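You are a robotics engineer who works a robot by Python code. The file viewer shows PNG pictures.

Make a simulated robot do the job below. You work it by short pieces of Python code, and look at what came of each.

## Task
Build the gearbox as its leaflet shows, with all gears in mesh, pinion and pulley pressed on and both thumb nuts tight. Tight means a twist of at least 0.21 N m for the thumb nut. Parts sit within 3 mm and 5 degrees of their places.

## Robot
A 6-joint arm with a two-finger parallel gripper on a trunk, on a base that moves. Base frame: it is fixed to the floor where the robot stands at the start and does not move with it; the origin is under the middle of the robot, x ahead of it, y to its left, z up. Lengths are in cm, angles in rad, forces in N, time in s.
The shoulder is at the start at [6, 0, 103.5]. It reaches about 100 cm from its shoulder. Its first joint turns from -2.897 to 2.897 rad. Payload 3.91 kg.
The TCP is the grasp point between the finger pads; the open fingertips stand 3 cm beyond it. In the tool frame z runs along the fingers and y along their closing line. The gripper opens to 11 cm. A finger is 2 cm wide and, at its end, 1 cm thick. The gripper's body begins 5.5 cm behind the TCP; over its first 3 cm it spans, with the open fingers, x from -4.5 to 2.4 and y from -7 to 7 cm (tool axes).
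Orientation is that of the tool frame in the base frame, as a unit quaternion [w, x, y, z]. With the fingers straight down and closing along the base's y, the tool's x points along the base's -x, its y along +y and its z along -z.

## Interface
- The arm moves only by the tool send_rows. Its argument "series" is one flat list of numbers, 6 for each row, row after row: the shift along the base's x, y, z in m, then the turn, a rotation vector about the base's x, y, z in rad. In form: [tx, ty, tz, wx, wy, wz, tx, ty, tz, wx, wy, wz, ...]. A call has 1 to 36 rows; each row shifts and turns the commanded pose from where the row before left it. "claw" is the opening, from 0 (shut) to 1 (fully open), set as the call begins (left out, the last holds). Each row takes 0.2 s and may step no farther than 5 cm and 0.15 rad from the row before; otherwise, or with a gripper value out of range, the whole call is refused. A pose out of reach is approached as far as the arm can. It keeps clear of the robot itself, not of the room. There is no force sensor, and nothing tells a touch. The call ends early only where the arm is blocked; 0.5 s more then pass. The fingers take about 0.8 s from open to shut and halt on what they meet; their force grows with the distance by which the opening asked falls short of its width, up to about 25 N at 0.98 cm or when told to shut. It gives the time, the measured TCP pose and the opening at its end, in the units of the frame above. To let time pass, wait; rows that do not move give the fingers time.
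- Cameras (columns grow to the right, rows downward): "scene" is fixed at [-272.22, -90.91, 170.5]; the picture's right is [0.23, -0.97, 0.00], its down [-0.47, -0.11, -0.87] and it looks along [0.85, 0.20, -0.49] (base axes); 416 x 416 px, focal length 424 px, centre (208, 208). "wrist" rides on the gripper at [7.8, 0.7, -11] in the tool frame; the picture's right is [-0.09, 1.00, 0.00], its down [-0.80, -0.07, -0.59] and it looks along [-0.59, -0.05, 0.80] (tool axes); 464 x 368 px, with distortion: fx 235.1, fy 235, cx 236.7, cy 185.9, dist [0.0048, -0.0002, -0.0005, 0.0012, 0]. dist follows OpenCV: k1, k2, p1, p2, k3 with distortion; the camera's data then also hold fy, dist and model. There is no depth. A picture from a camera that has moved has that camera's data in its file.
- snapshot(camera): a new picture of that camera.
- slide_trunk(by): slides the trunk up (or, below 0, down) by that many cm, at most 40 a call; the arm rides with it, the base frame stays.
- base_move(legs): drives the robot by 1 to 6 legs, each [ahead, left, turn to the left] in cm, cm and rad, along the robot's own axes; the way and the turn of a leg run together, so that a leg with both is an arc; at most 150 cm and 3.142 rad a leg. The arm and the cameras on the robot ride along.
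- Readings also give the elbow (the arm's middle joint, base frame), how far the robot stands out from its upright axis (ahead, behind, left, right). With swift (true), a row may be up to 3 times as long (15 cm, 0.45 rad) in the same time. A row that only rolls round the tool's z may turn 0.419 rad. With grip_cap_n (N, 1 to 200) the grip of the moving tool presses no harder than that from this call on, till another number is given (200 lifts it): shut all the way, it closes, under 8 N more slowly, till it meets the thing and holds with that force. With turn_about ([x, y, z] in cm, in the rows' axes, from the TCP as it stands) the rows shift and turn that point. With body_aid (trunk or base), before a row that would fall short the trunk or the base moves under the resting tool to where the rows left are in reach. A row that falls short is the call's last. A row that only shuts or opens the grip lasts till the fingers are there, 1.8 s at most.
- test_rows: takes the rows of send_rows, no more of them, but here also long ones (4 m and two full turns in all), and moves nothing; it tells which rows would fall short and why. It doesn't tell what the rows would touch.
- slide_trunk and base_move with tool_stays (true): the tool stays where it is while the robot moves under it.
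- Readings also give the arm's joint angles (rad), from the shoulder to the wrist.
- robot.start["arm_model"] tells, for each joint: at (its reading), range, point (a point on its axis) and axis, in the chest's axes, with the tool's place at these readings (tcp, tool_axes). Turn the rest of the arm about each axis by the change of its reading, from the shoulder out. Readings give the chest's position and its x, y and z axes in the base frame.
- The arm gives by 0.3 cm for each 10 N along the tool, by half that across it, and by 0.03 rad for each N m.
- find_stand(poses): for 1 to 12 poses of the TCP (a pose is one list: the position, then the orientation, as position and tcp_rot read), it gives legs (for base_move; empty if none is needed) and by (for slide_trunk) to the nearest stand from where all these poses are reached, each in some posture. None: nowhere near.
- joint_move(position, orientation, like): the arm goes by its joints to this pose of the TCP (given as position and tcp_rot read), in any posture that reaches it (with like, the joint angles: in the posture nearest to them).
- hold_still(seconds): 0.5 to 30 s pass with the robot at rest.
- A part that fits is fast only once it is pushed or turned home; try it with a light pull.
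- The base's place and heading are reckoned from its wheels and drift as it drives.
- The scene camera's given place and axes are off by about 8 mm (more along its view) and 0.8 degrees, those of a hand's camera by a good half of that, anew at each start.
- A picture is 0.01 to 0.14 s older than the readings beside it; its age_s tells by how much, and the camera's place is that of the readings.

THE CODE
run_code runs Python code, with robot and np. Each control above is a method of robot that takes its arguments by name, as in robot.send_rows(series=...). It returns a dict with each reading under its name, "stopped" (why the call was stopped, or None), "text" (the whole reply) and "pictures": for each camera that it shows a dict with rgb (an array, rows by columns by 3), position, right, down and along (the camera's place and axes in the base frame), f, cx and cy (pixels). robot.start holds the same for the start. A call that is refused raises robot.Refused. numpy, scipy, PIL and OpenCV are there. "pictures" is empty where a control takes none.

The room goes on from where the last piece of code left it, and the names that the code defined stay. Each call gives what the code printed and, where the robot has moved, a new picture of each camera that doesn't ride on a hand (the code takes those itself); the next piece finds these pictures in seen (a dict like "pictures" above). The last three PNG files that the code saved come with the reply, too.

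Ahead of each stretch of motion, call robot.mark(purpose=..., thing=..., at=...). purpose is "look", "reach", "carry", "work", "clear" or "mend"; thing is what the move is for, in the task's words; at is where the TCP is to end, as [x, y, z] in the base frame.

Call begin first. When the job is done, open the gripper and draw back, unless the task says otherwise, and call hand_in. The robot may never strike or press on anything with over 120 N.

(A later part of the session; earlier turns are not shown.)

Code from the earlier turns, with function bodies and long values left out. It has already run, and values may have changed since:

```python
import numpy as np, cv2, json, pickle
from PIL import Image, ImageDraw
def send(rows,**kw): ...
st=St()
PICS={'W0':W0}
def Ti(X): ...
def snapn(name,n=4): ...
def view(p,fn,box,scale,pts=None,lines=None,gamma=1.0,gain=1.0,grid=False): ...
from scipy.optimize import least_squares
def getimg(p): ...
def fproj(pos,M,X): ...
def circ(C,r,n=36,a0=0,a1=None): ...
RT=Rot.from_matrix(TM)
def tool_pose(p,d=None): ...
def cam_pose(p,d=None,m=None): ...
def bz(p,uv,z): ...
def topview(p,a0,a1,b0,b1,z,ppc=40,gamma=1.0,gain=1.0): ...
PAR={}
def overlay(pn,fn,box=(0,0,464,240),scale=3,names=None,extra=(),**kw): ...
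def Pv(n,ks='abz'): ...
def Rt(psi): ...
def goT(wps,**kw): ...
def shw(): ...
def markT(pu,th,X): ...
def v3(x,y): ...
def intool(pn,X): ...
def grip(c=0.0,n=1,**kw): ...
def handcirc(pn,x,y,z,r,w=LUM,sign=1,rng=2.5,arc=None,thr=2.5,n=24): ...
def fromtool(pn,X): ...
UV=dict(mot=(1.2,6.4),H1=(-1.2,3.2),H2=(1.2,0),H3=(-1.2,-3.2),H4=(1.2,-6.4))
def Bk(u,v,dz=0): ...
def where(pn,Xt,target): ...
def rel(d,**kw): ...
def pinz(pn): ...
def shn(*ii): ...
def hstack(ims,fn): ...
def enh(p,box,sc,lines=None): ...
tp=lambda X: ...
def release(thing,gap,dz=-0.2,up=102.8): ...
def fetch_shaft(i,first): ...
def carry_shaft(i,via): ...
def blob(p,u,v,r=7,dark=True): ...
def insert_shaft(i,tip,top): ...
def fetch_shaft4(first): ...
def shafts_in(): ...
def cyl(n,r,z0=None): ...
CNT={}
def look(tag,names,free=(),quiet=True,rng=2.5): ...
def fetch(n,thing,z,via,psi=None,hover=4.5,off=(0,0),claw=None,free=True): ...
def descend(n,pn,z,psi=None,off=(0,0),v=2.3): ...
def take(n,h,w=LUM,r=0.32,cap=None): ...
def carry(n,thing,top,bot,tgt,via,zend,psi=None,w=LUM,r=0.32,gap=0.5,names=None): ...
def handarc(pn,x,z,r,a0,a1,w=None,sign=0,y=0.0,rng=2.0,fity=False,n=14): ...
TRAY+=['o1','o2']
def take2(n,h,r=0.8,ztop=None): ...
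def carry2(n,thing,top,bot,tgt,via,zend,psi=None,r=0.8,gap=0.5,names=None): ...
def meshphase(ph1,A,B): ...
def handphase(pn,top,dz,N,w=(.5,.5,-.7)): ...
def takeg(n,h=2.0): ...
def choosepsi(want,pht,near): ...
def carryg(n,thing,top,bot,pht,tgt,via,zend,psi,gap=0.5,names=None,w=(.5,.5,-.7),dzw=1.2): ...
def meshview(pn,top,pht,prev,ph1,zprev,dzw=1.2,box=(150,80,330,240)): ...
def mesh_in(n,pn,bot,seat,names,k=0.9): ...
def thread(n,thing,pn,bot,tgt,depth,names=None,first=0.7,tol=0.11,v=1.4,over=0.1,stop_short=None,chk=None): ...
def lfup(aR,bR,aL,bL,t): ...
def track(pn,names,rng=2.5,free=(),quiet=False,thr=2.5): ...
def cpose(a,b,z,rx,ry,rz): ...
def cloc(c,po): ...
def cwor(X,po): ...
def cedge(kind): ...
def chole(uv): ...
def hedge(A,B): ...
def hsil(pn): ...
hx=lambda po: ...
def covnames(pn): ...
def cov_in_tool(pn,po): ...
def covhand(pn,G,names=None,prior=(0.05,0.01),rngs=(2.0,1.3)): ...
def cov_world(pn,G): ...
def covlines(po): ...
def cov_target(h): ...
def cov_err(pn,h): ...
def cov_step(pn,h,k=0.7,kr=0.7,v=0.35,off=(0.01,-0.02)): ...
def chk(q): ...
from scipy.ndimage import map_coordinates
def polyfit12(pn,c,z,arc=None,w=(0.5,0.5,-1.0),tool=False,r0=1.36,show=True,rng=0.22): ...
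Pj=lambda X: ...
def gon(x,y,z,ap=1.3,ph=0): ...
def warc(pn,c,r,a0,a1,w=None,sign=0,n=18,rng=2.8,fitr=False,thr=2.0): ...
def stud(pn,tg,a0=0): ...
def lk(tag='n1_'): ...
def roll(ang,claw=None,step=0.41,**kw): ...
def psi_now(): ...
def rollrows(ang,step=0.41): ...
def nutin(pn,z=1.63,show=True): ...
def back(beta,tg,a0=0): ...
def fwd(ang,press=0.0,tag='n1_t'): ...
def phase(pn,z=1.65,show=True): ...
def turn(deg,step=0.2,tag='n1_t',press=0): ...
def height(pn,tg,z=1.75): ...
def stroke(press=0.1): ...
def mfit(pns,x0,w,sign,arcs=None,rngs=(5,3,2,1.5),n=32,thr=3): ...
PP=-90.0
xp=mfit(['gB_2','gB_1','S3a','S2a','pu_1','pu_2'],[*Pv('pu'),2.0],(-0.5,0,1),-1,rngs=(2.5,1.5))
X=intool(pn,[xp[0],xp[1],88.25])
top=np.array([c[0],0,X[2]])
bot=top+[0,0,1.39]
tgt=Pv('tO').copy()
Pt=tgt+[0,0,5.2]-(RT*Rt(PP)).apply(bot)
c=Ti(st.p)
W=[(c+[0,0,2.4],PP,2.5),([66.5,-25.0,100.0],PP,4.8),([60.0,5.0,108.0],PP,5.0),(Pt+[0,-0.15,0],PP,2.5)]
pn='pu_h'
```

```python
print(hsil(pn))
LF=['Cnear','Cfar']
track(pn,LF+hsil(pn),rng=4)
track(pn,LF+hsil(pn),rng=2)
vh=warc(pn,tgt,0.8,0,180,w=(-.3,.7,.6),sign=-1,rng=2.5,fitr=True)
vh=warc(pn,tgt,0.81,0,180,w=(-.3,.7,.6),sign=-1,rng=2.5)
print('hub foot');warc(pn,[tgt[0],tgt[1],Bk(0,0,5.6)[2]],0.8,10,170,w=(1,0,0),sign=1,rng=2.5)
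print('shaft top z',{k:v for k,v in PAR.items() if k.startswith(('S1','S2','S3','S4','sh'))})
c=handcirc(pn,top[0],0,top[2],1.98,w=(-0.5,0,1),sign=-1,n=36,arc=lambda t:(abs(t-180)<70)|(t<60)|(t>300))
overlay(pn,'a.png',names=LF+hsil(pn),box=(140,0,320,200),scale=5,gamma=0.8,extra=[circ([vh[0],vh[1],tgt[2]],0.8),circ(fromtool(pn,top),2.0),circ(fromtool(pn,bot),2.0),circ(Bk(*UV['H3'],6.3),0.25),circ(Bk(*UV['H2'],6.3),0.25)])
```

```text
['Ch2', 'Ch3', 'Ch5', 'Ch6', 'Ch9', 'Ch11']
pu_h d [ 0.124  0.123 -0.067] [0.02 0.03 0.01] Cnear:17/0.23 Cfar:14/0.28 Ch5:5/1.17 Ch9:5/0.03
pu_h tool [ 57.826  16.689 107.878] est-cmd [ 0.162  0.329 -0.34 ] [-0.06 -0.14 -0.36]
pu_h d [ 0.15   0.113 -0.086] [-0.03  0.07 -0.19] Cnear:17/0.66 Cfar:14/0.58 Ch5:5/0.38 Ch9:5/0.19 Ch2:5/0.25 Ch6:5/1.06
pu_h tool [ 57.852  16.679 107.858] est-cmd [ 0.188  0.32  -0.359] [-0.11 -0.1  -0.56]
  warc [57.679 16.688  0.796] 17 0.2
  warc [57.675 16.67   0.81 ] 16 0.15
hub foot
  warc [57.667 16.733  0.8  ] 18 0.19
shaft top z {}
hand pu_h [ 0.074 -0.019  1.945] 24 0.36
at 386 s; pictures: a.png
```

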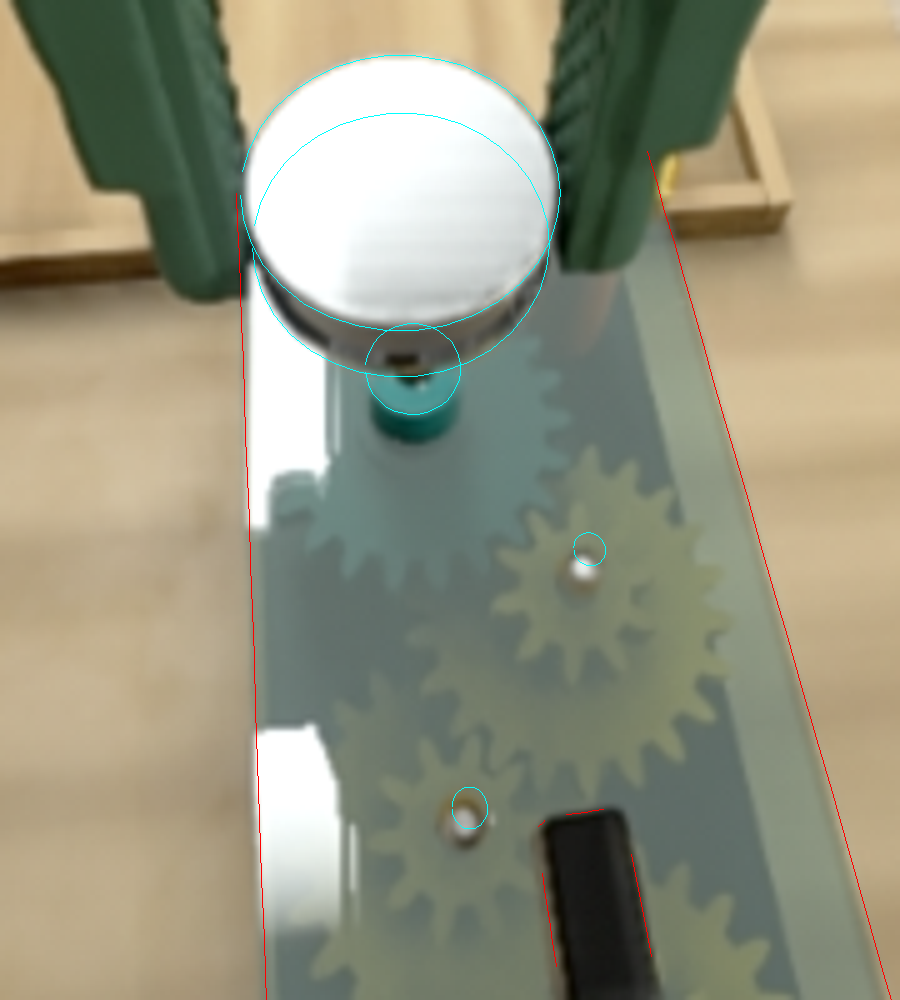

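```python
print(PICS[pn].keys(),PICS[pn]['d'])
print({k:round(float(v),2) for k,v in PAR.items() if k.startswith(('gA','gB','gC','gT','teal','t.','te'))})
PICS[pn]['d']=np.array([0.04,-0.03,0.08,0,0,0.0])
print(tool_pose(PICS[pn])[0],tool_pose(PICS[pn])[0]-Ti(PICS[pn]['cp']))
v0=np.array([57.45,16.5,tgt[2]])
vh=warc(pn,v0,0.8,0,180,w=(-.3,.7,.6),sign=-1,rng=3,fitr=True)
vh=warc(pn,[vh[0],vh[1],tgt[2]],0.805,0,180,w=(-.3,.7,.6),sign=-1,rng=2.5)
print('hub foot');warc(pn,[vh[0],vh[1],Bk(0,0,5.6)[2]],0.8,10,170,w=(1,0,0),sign=1,rng=2.5)
ims=[topview(PICS[pn],vh[0]-5,vh[0]+3.5,vh[1]-1,vh[1]+8,Bk(0,0,z)[2],ppc=70,gamma=1.0) for z in (4.6,)]
hstack([i if isinstance(i,Image.Image) else Image.fromarray(i) for i in ims],'a.png')
```

```text
dict_keys(['position', 'right', 'down', 'along', 'f', 'cx', 'cy', 'fy', 'dist', 'model', 'age_s', 'rgb', 'tcp', 'tR', 'cp', 'cR', 'gap', 'img', 'q', 'rd', 'pp', 'mask', 'd']) [ 0.15   0.113 -0.086 -0.001  0.001 -0.003]
{'gA.a': 56.4, 'gA.b': -2.14, 'gA.z': 88.86, 'gA.r': 0.31, 'teal.a': 51.29, 'teal.b': -17.99, 'teal.z': 90.17, 'teal.r': 0.31, 'gB.a': 66.57, 'gB.b': -22.57, 'gC.a': 61.1, 'gC.b': -30.2, 'gB.z': 88.86, 'gC.z': 88.86, 'tealI.dz': 6.9, 'tealI.r': 0.31}
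[ 57.741  16.536 108.024] [ 0.078  0.177 -0.193]
  warc [57.572 16.484  0.8  ] 17 0.2
  warc [57.571 16.478  0.805] 17 0.2
hub foot
  warc [57.562 16.539  0.8  ] 18 0.2
at 386 s; pictures: a.png
```

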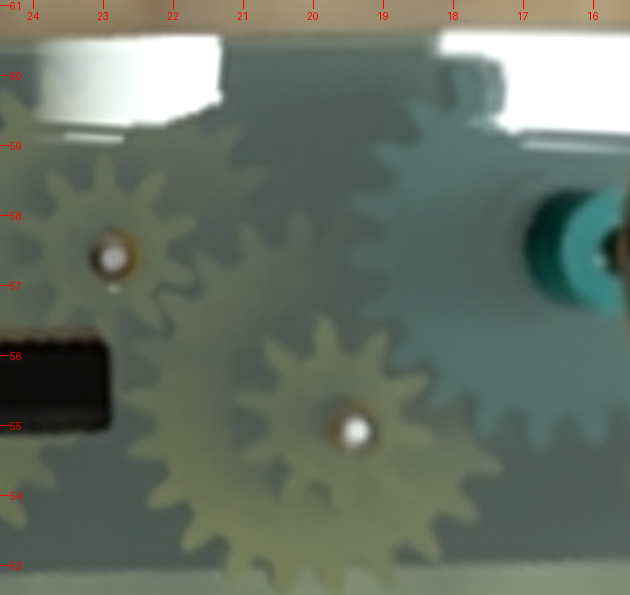

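```python
from scipy.ndimage import gaussian_filter
tgt=np.array([57.57,16.495,tgt[2]]);top[0]=bot[0]=0.085
def ring(c,z,r0,r1,a0,a1,ds=0.07):
    g=np.arange(-r1,r1+ds,ds);A,B=np.meshgrid(g,g);r=np.hypot(A,B);t=np.degrees(np.arctan2(B,A))%360
    m=(r>r0)&(r<r1)&(t>=a0)&(t<=a1);return np.c_[A[m]+c[0],B[m]+c[1],np.full(m.sum(),z)]
zg=Bk(0,0,4.6)[2]
PAT=[(ring(tgt,zg,2.2,3.1,55,125),(-1,.3,.7)),(ring([55.05,19.75],zg,0.75,1.55,0,360),(.5,.5,-1)),(ring([55.05,19.75],zg-0.7,2.3,3.1,100,220),(.5,.5,-1)),(ring([57.4,22.95],zg-0.9,0.75,1.55,200,360),(.5,.5,-1))]
def samp(q,P_,w):
    uv=fproj(*cam_pose(PICS[q]),P_);g=PICS[q].setdefault('ch',{}).get(w)
    if g is None: g=PICS[q]['ch'][w]=gaussian_filter(getimg(PICS[q])@np.array(w),0.6)
    return map_coordinates(g,[uv[:,1],uv[:,0]],order=1,mode='nearest'),uv
def dense(q,ref='pu_h',pats=None,d0=(0.04,-0.03,0.04),show=True):
    pats=PAT if pats is None else pats
    R0=[samp(ref,P_,w)[0] for P_,w in pats];PICS[q]['d']=np.r_[d0,0,0,0.0]
    OK=[]
    for P_,w in pats:
        uv=samp(q,P_,w)[1];L=samp(q,P_,(.33,.33,.33))[0];L0=samp(ref,P_,(.33,.33,.33))[0];OK.append((uv[:,1]>1)&(L<np.median(L)+45)&(L0<np.median(L0)+45))
    def f(d):
        PICS[q]['d']=d.copy();o=[]
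        for (P_,w),r,ok in zip(pats,R0,OK):
            if ok.sum()<150: continue
            s=samp(q,P_,w)[0][ok];A=np.c_[r[ok],np.ones(ok.sum()),P_[ok,:2]-P_[ok,:2].mean(0)]
            k=np.linalg.lstsq(A,s,rcond=None)[0];o.append((s-A@k)/(0.35*s.std())*0.35)
        return np.r_[np.concatenate(o),(d[:3]-d0)/0.08,d[3:]/0.002]
    best=None
    for da in(-0.1,0,0.1):
        for db in(-0.1,0,0.1):
            x=np.r_[d0[0]+da,d0[1]+db,d0[2],0,0,0];c=(f(x)**2).sum()
            if best is None or c<best[0]: best=(c,x)
    s=least_squares(f,best[1],x_scale=[.05,.05,.05,.002,.002,.002],diff_step=None,method='lm');PICS[q]['d']=s.x
    t,R=tool_pose(PICS[q])
    if show: print(q,'d',np.round(s.x[:3],3),np.round(np.degrees(s.x[3:]),2),'rms',round(float(s.fun.std()),2),[int(o.sum()) for o in OK],'tool',t,'est-cmd',t-Ti(PICS[q]['cp']))
def lp():
    CNT['pu_']=CNT.get('pu_',2)+1;q=f"pu_{CNT['pu_']}";snapn(q);dense(q);return q
def puin(q,z=None): return handcirc(q,top[0],0,top[2] if z is None else z,1.97,w=(-0.5,0,1),sign=-1,n=36,arc=lambda t:(abs(t-180)<70)|(t<60)|(t>300))
markT('work','pulley',[tgt[0],tgt[1],tgt[2]+bot[2]-1.0])
d=where(pn,bot,tgt);c=Ti(st.p)
goT([(c-[d[0]*0.8,d[1]*0.8,d[2]-0.3+0.05],None)],v=2.0);shw()
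pn=lp();d=where(pn,bot,tgt);puin(pn)
ims=[topview(PICS[q],vh[0]-5,vh[0]+3.5,vh[1]-1,vh[1]+8,zg,ppc=70,gamma=1.0) for q in ('pu_h',pn)]
hstack([i if isinstance(i,Image.Image) else Image.fromarray(i) for i in ims],'a.png')
overlay(pn,'b.png',names=[],gamma=0.8,extra=[circ(fromtool(pn,top),2.0),circ(fromtool(pn,bot),2.0)])
```

```text
pu_h part-target [0.181 0.122 5.006]
t 387.2 cmd [ 57.519  16.262 103.461] meas-cmd [-0.105  0.1   -0.111] rot [ 0.06 -0.15 -0.37] gap 3.83 q [0.356, 0.639, 0.0, 1.283, -0.002, 1.216, 1.93] 
pu_3 d [ 0.054 -0.062  0.132] [-0.    0.03  0.03] rms 0.26 [595, 1176, 915, 510] tool [ 57.475  16.316 103.504] est-cmd [-0.044  0.053  0.043]
pu_3 part-target [-0.085 -0.094  0.487]
hand pu_3 [ 0.083 -0.039  1.946] 24 0.34
at 387 s; pictures: scene, a.png, b.png
```

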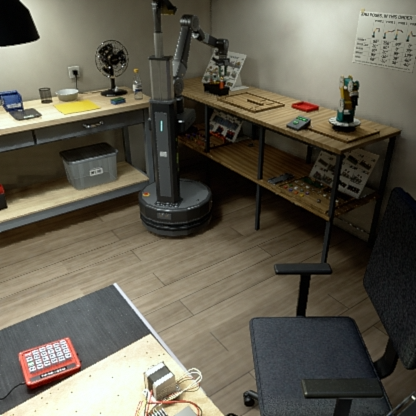

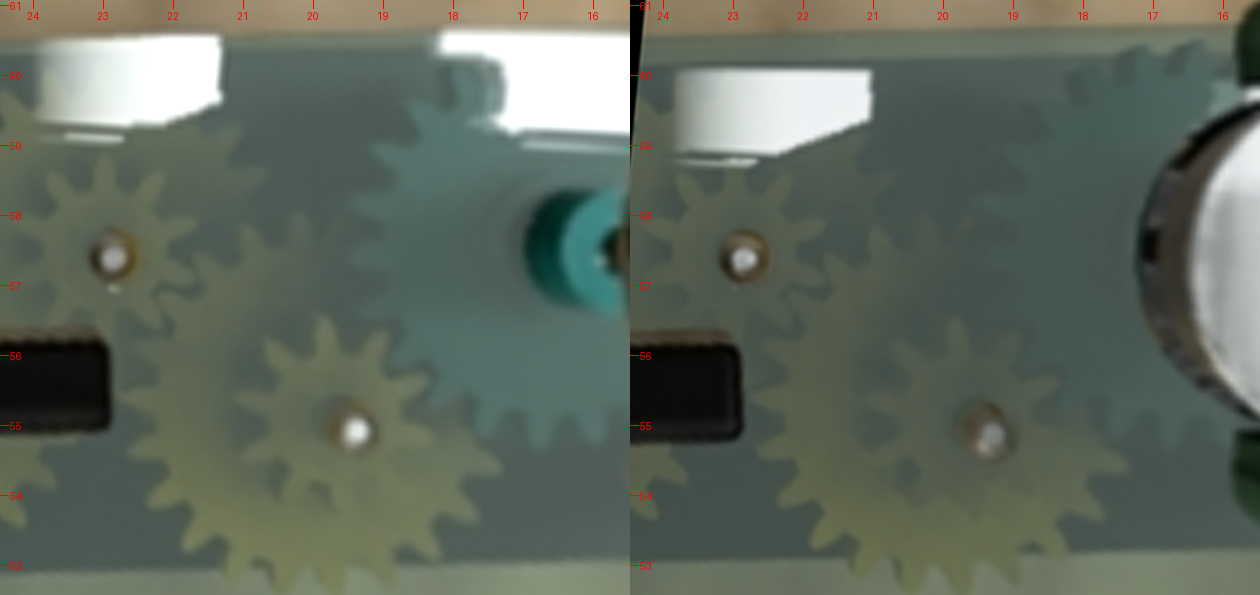

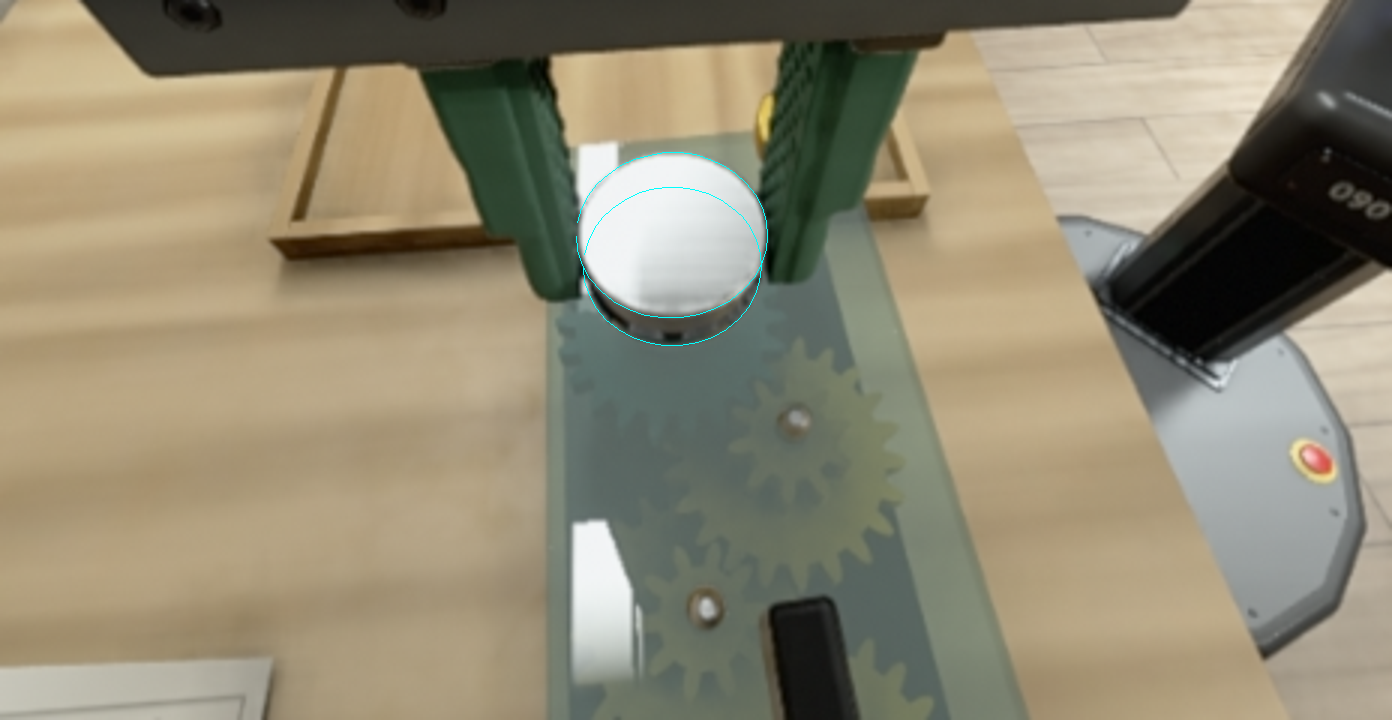

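```python
rel([0.065,0.075,-0.22],v=0.3)
pn=lp();d=where(pn,bot,tgt);puin(pn)
```

```text
t 387.8 cmd [ 57.584  16.337 103.241] meas-cmd [-0.052 -0.006 -0.051] rot [ 0.06 -0.15 -0.37] gap 3.83 q [0.356, 0.642, 0.0, 1.283, -0.002, 1.213, 1.93] 
pu_4 d [ 0.001 -0.058  0.135] [-0.    0.05  0.05] rms 0.27 [595, 1176, 915, 519] tool [ 57.509  16.385 103.314] est-cmd [-0.075  0.048  0.073]
pu_4 part-target [-0.055 -0.025  0.296]
hand pu_4 [ 0.081 -0.038  1.945] 24 0.35
at 388 s; pictures: scene
```

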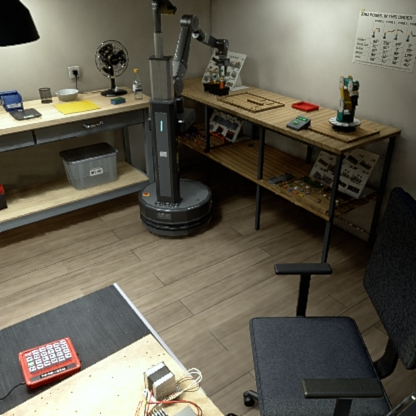

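```python
rel([0.045,0.02,-0.6],v=0.3)
pn=lp();d=where(pn,bot,tgt);puin(pn)
overlay(pn,'b.png',names=[],box=(140,30,330,200),scale=5,gamma=0.8,extra=[circ(fromtool(pn,top),2.0),circ(fromtool(pn,bot),2.0)])
```

```text
t 388.6 cmd [ 57.629  16.357 102.641] meas-cmd [-0.071  0.128 -0.121] rot [ 0.06 -0.15 -0.37] gap 3.83 q [0.354, 0.651, 0.0, 1.288, -0.002, 1.199, 1.932] 
pu_5 d [-0.028 -0.071  0.209] [0.01 0.08 0.07] rms 0.31 [595, 1176, 915, 526] tool [ 57.578  16.464 102.685] est-cmd [-0.051  0.107  0.044]
pu_5 part-target [ 0.013  0.052 -0.332]
hand pu_5 [ 0.081 -0.039  1.944] 24 0.35
at 389 s; pictures: scene, b.png
```

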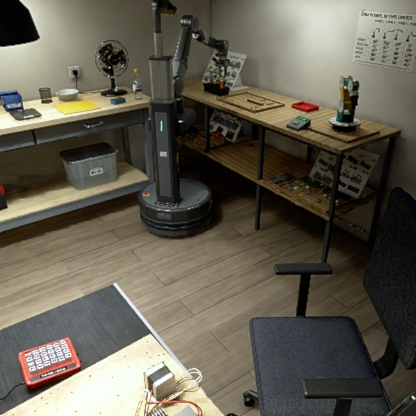

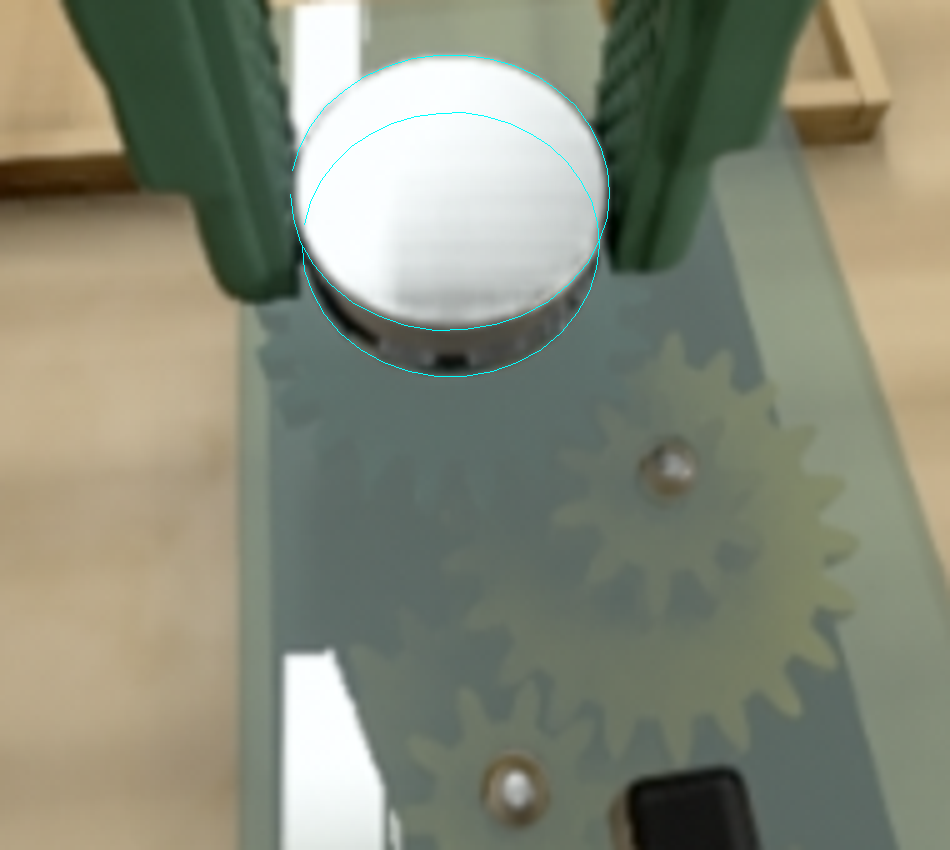

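```python
rel([-0.01,-0.03,-0.7],v=0.3)
pn=lp();d=where(pn,bot,tgt);puin(pn)
```

```text
t 389.6 cmd [ 57.619  16.327 101.941] meas-cmd [0.032 0.172 0.009] rot [ 0.21 -0.1  -0.37] gap 3.83 q [0.356, 0.658, 0.0, 1.293, 0.0, 1.187, 1.93] 
pu_6 d [-0.013 -0.066  0.144] [0.01 0.07 0.08] rms 0.33 [595, 1176, 915, 526] tool [ 57.576  16.438 102.106] est-cmd [-0.043  0.111  0.165]
pu_6 part-target [ 0.008  0.035 -0.912]
hand pu_6 [ 0.083 -0.04   1.946] 24 0.33
at 390 s; pictures: scene
```

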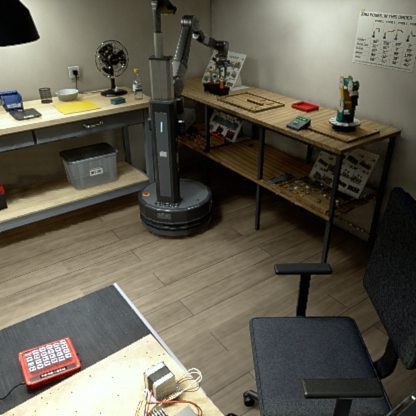

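```python
rel([0,0,-0.7],v=0.25)
pn=lp();d=where(pn,bot,tgt);puin(pn)
hstack([view(PICS[q],None,(180,50,300,200),6,gamma=0.8) for q in ('pu_6',pn)],'b.png')
```

```text
t 390.4 cmd [ 57.619  16.327 101.241] meas-cmd [0.027 0.102 0.699] rot [ 0.22 -0.35 -0.37] gap 3.83 q [0.358, 0.66, 0.0, 1.293, 0.002, 1.183, 1.927] 
pu_7 d [-0.054 -0.049  0.166] [0.01 0.08 0.06] rms 0.31 [595, 1176, 915, 523] tool [ 57.56   16.381 102.095] est-cmd [-0.059  0.054  0.854]
pu_7 part-target [ 0.005 -0.017 -0.922]
hand pu_7 [ 0.081 -0.041  1.942] 24 0.34
at 390 s; pictures: scene, b.png
```

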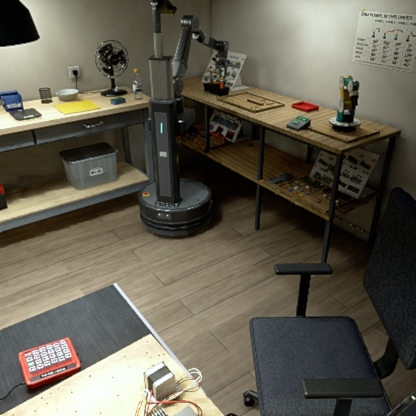

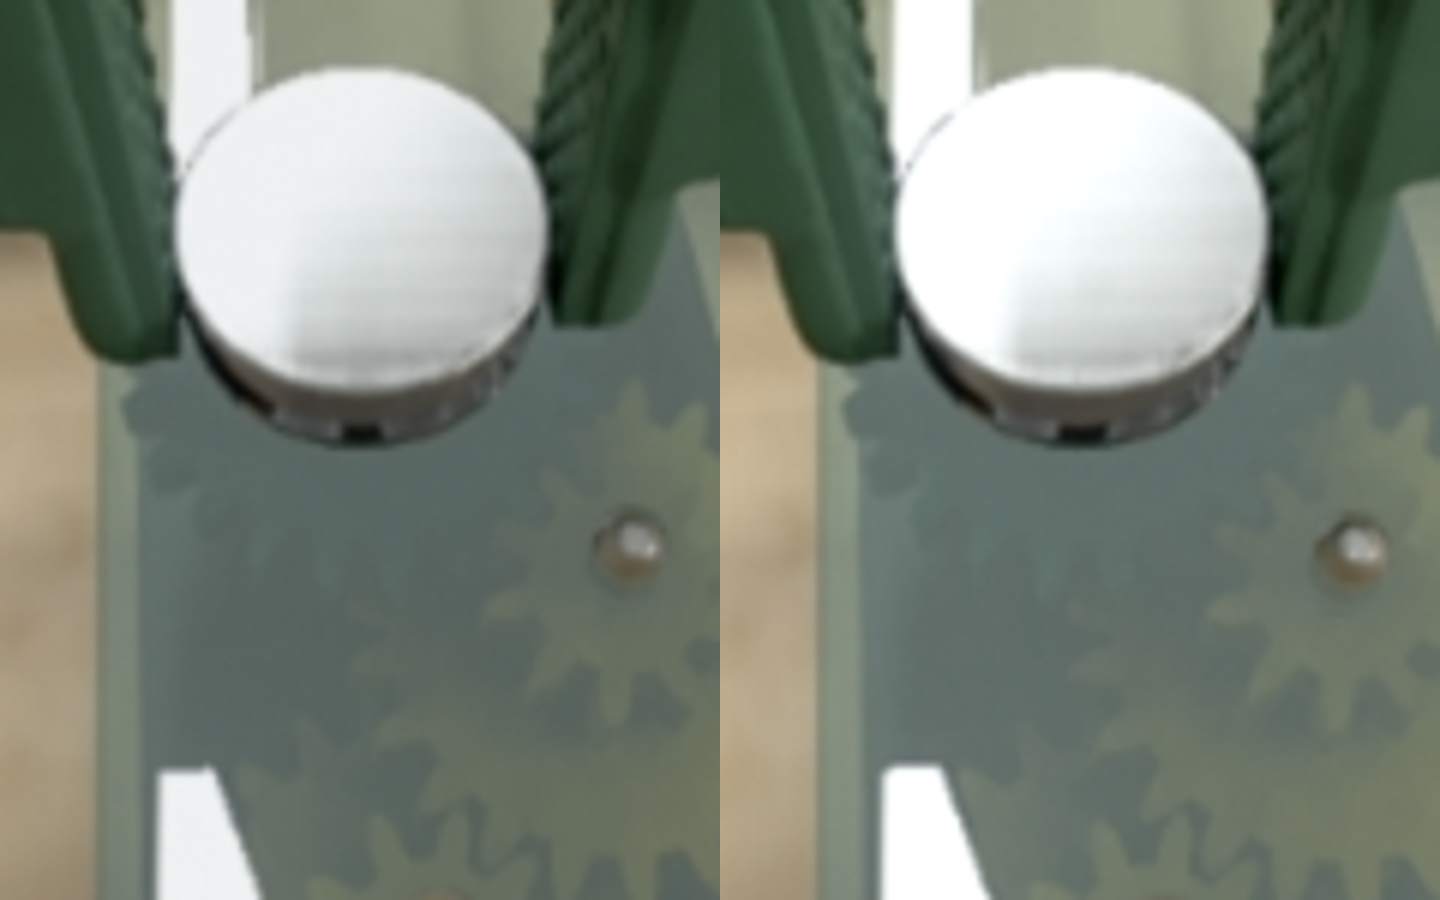

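```python
rel([0,0,-0.33],v=0.2)
pn=lp();d=where(pn,bot,tgt);c=puin(pn)
for z in (top[2]-0.1,top[2]-0.2): puin(pn,z)
```

```text
t 390.9 cmd [ 57.619  16.327 100.911] meas-cmd [-0.051  0.101  0.979] rot [ 0.22 -0.61 -0.37] gap 3.87 q [0.356, 0.66, 0.0, 1.297, -0.002, 1.176, 1.93] 
pu_8 d [ 0.009 -0.075  0.127] [0.   0.08 0.08] rms 0.32 [595, 1176, 915, 515] tool [ 57.545  16.369 102.063] est-cmd [-0.073  0.042  1.152]
pu_8 part-target [ 0.008 -0.033 -0.954]
hand pu_8 [ 0.076 -0.043  1.938] 24 0.33
hand pu_8 [ 0.136 -0.038  1.923] 24 0.33
hand pu_8 [ 0.196 -0.033  1.908] 24 0.33
at 391 s; pictures: scene
```

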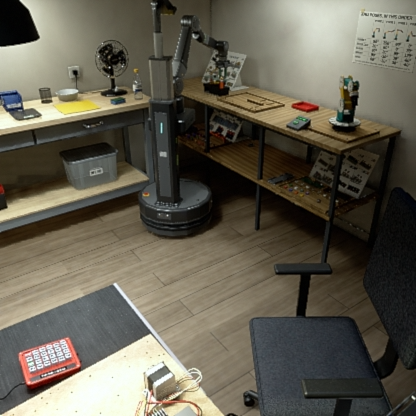

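```python
rel([0,0,1.12],v=0.6)
grip(0,grip_cap_n=5)
pn0=lp();where(pn0,bot,tgt);puin(pn0)
rel([0,0,0.45],v=0.2)
pn=lp();d=where(pn,bot,tgt);c=puin(pn)
def teal(q):
    im=topview(PICS[q],tgt[0]-4.5,tgt[0]+3.5,tgt[1]+0,tgt[1]+5.5,zg,ppc=80,gamma=1.0)
    im=np.array(im).astype(float)[...,:3];lo=np.percentile(im[150:500,20:250],1,axis=(0,1));hi=np.percentile(im[150:500,20:250],99,axis=(0,1))
    return Image.fromarray(np.clip((im-lo)/(hi-lo).max()*200+20,0,255).astype(np.uint8))
hstack([teal(q) for q in ('pu_4',pn0,pn)],'a.png')
hstack([view(PICS[q],None,(180,50,300,200),6,gamma=0.8) for q in (pn0,pn)],'b.png')
```

```text
t 391.5 cmd [ 57.619  16.327 102.031] meas-cmd [-0.016  0.105 -0.121] rot [ 0.01 -0.26 -0.37] gap 3.86 q [0.356, 0.656, 0.0, 1.295, -0.002, 1.185, 1.93] 
t 392.1 cmd [ 57.619  16.327 102.031] meas-cmd [-0.008  0.112 -0.121] rot [-0.05 -0.1  -0.37] gap 3.88 q [0.356, 0.658, 0.0, 1.293, -0.002, 1.187, 1.93] 
pu_9 d [-0.018 -0.048  0.152] [0.01 0.07 0.07] rms 0.33 [595, 1176, 915, 524] tool [ 57.602  16.378 102.062] est-cmd [-0.016  0.051  0.031]
pu_9 part-target [ 0.036 -0.036 -0.956]
hand pu_9 [ 0.07  -0.043  1.939] 24 0.31
t 393.5 cmd [ 57.619  16.327 102.481] meas-cmd [-0.065  0.194 -0.191] rot [ 0.    0.   -0.47] gap 3.95 q [0.358, 0.656, 0.0, 1.288, 0.0, 1.199, 1.93] 
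pu_10 d [ 0.048 -0.095  0.143] [0.01 0.09 0.13] rms 0.32 [595, 1176, 915, 526] tool [ 57.623  16.366 102.419] est-cmd [ 0.004  0.039 -0.063]
pu_10 part-target [ 0.047 -0.048 -0.599]
hand pu_10 [ 0.248 -0.03   1.914] 24 0.29
at 394 s; pictures: scene, a.png, b.png
```

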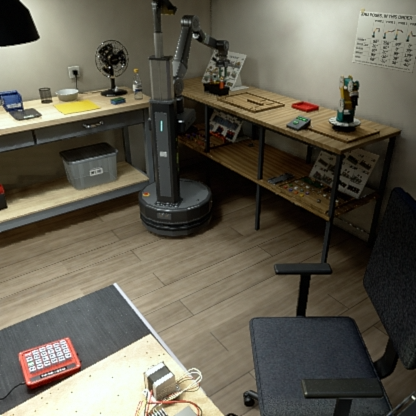

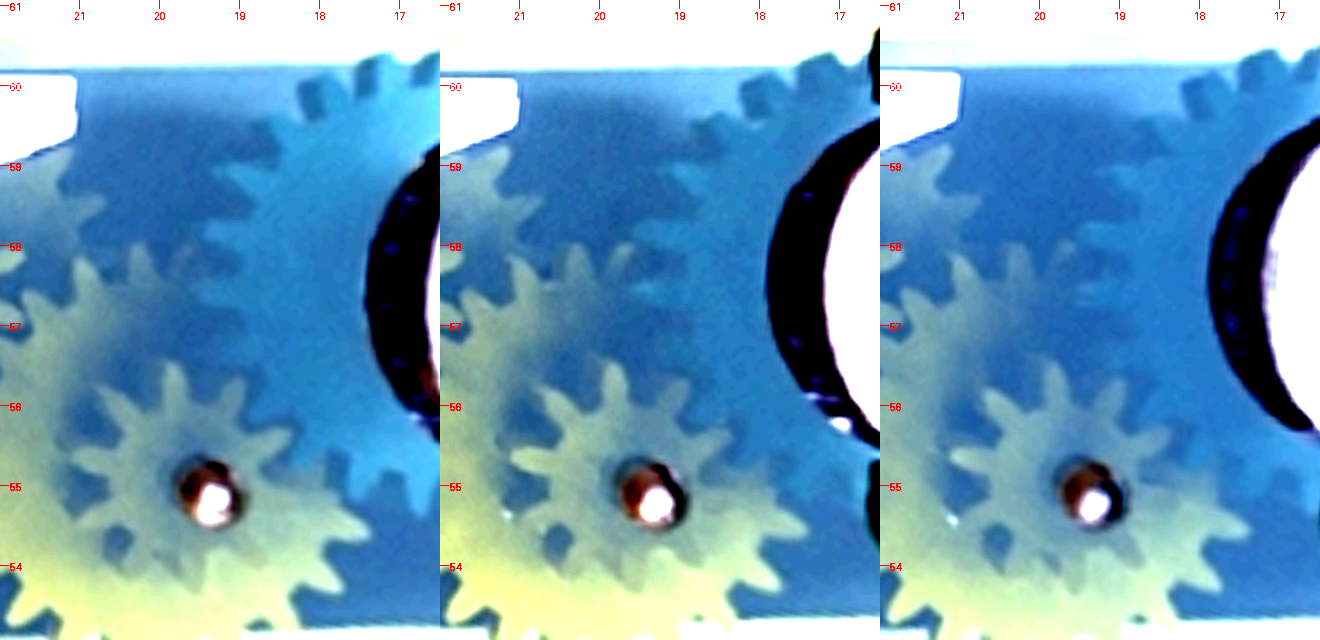

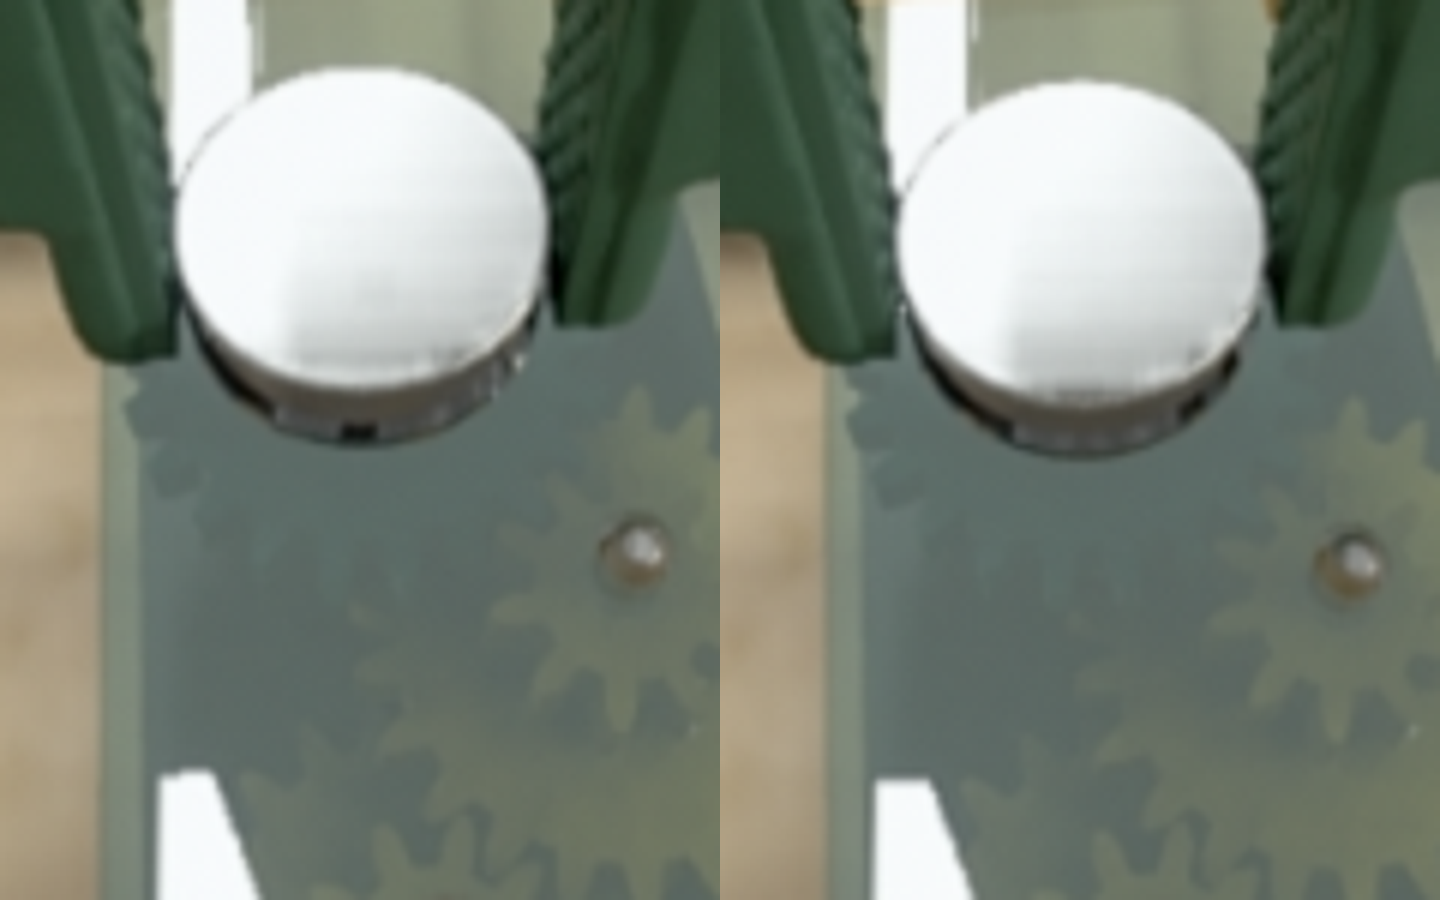

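```python
FIN=[47.0,27.0,115.0]
markT('clear','pulley',FIN)
send([[0]*6],claw=5.2/11,grip_cap_n=200)
c=Ti(st.p)
goT([(c+[0,0,3.2],None,2.5)])
snapn('pu_done')
goT([([55.5,18.5,110.0],None,4.0),(FIN,None,3.5)],claw=1.0);shw()
snapn('fin')
hub=Pv('tO')
overlay('pu_done','a.png',names=[],box=(120,0,360,220),scale=4,gamma=0.8,extra=[circ([57.57,16.5,100.1],2.0)])
view(PICS['fin'],'b.png',(200,0,464,220),5,gamma=0.8)
view(PICS['fin'],'c.png',(0,0,464,260),3,gamma=0.8)
```

```text
t 397.8 cmd [ 47.  27. 115.] meas-cmd [-0.115 -0.183 -0.06 ] rot [-0.26  0.25 -0.01] gap 10.96 q [0.075, 0.41, 0.0, 1.286, 0.0, 1.449, 2.206]
at 398 s; pictures: scene, a.png, b.png, c.png
```

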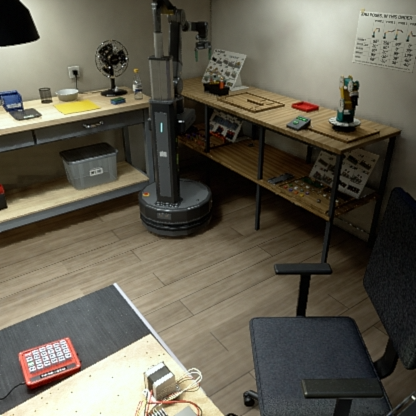

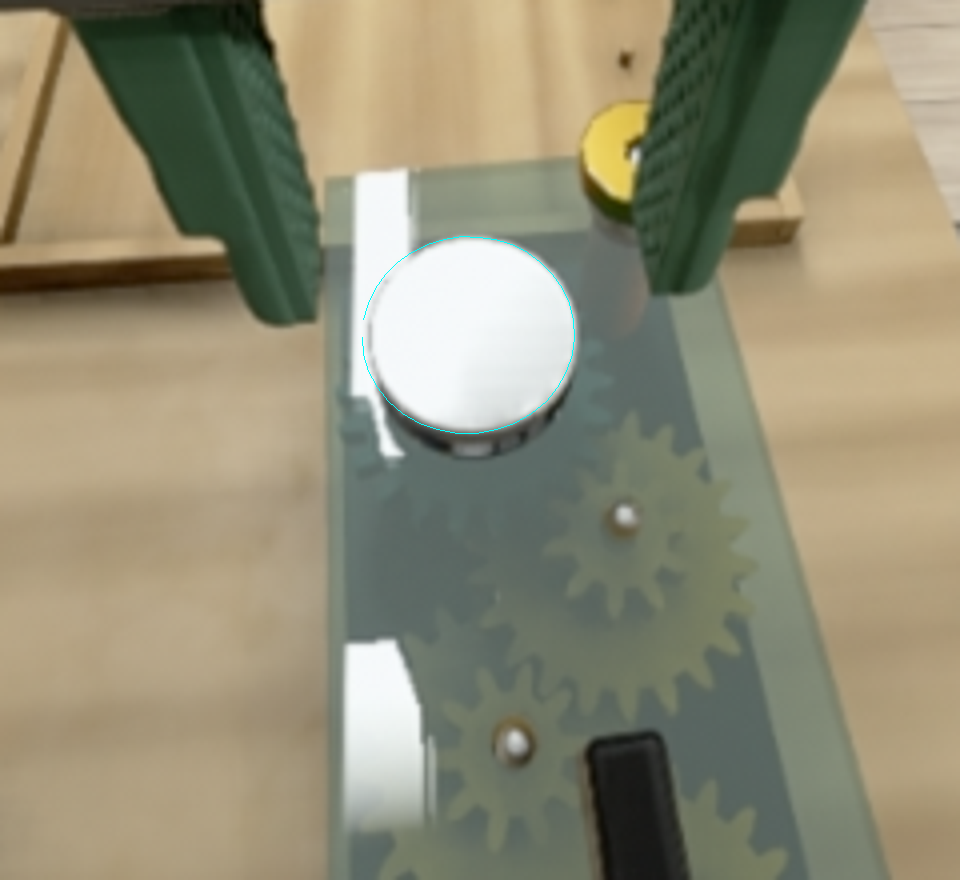

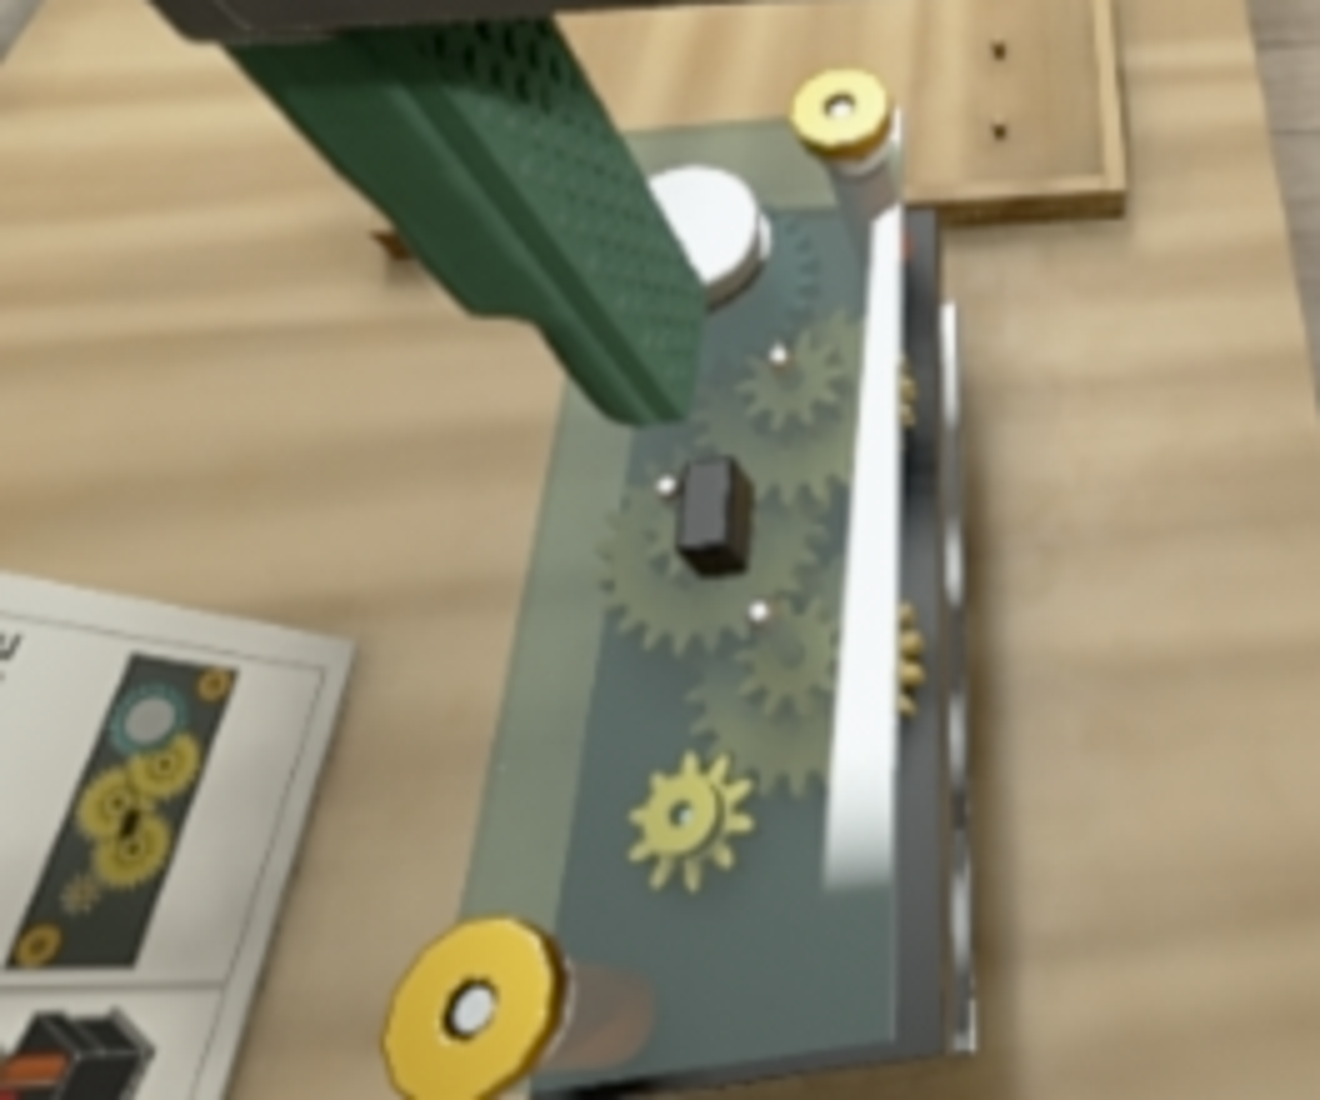

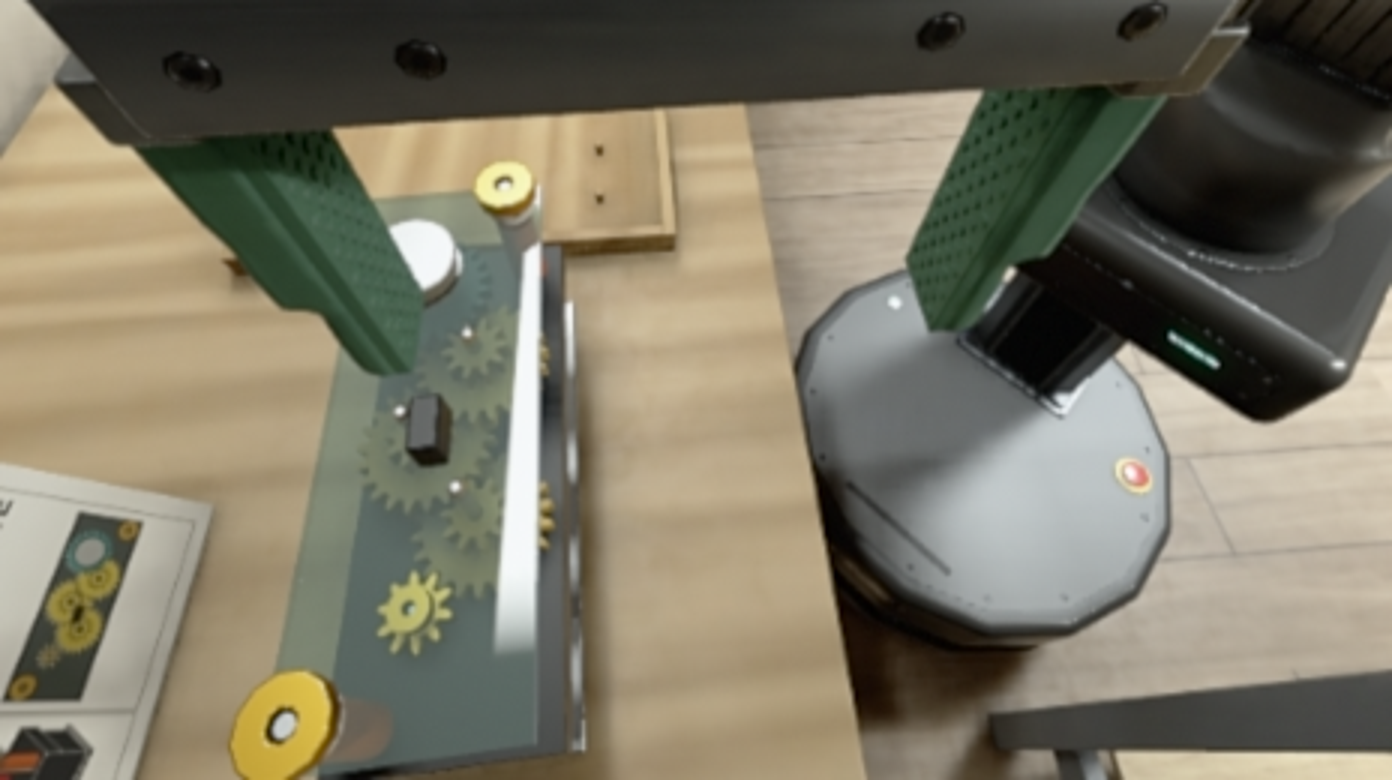

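Request:
hand_in()

```text
Handed in.
```

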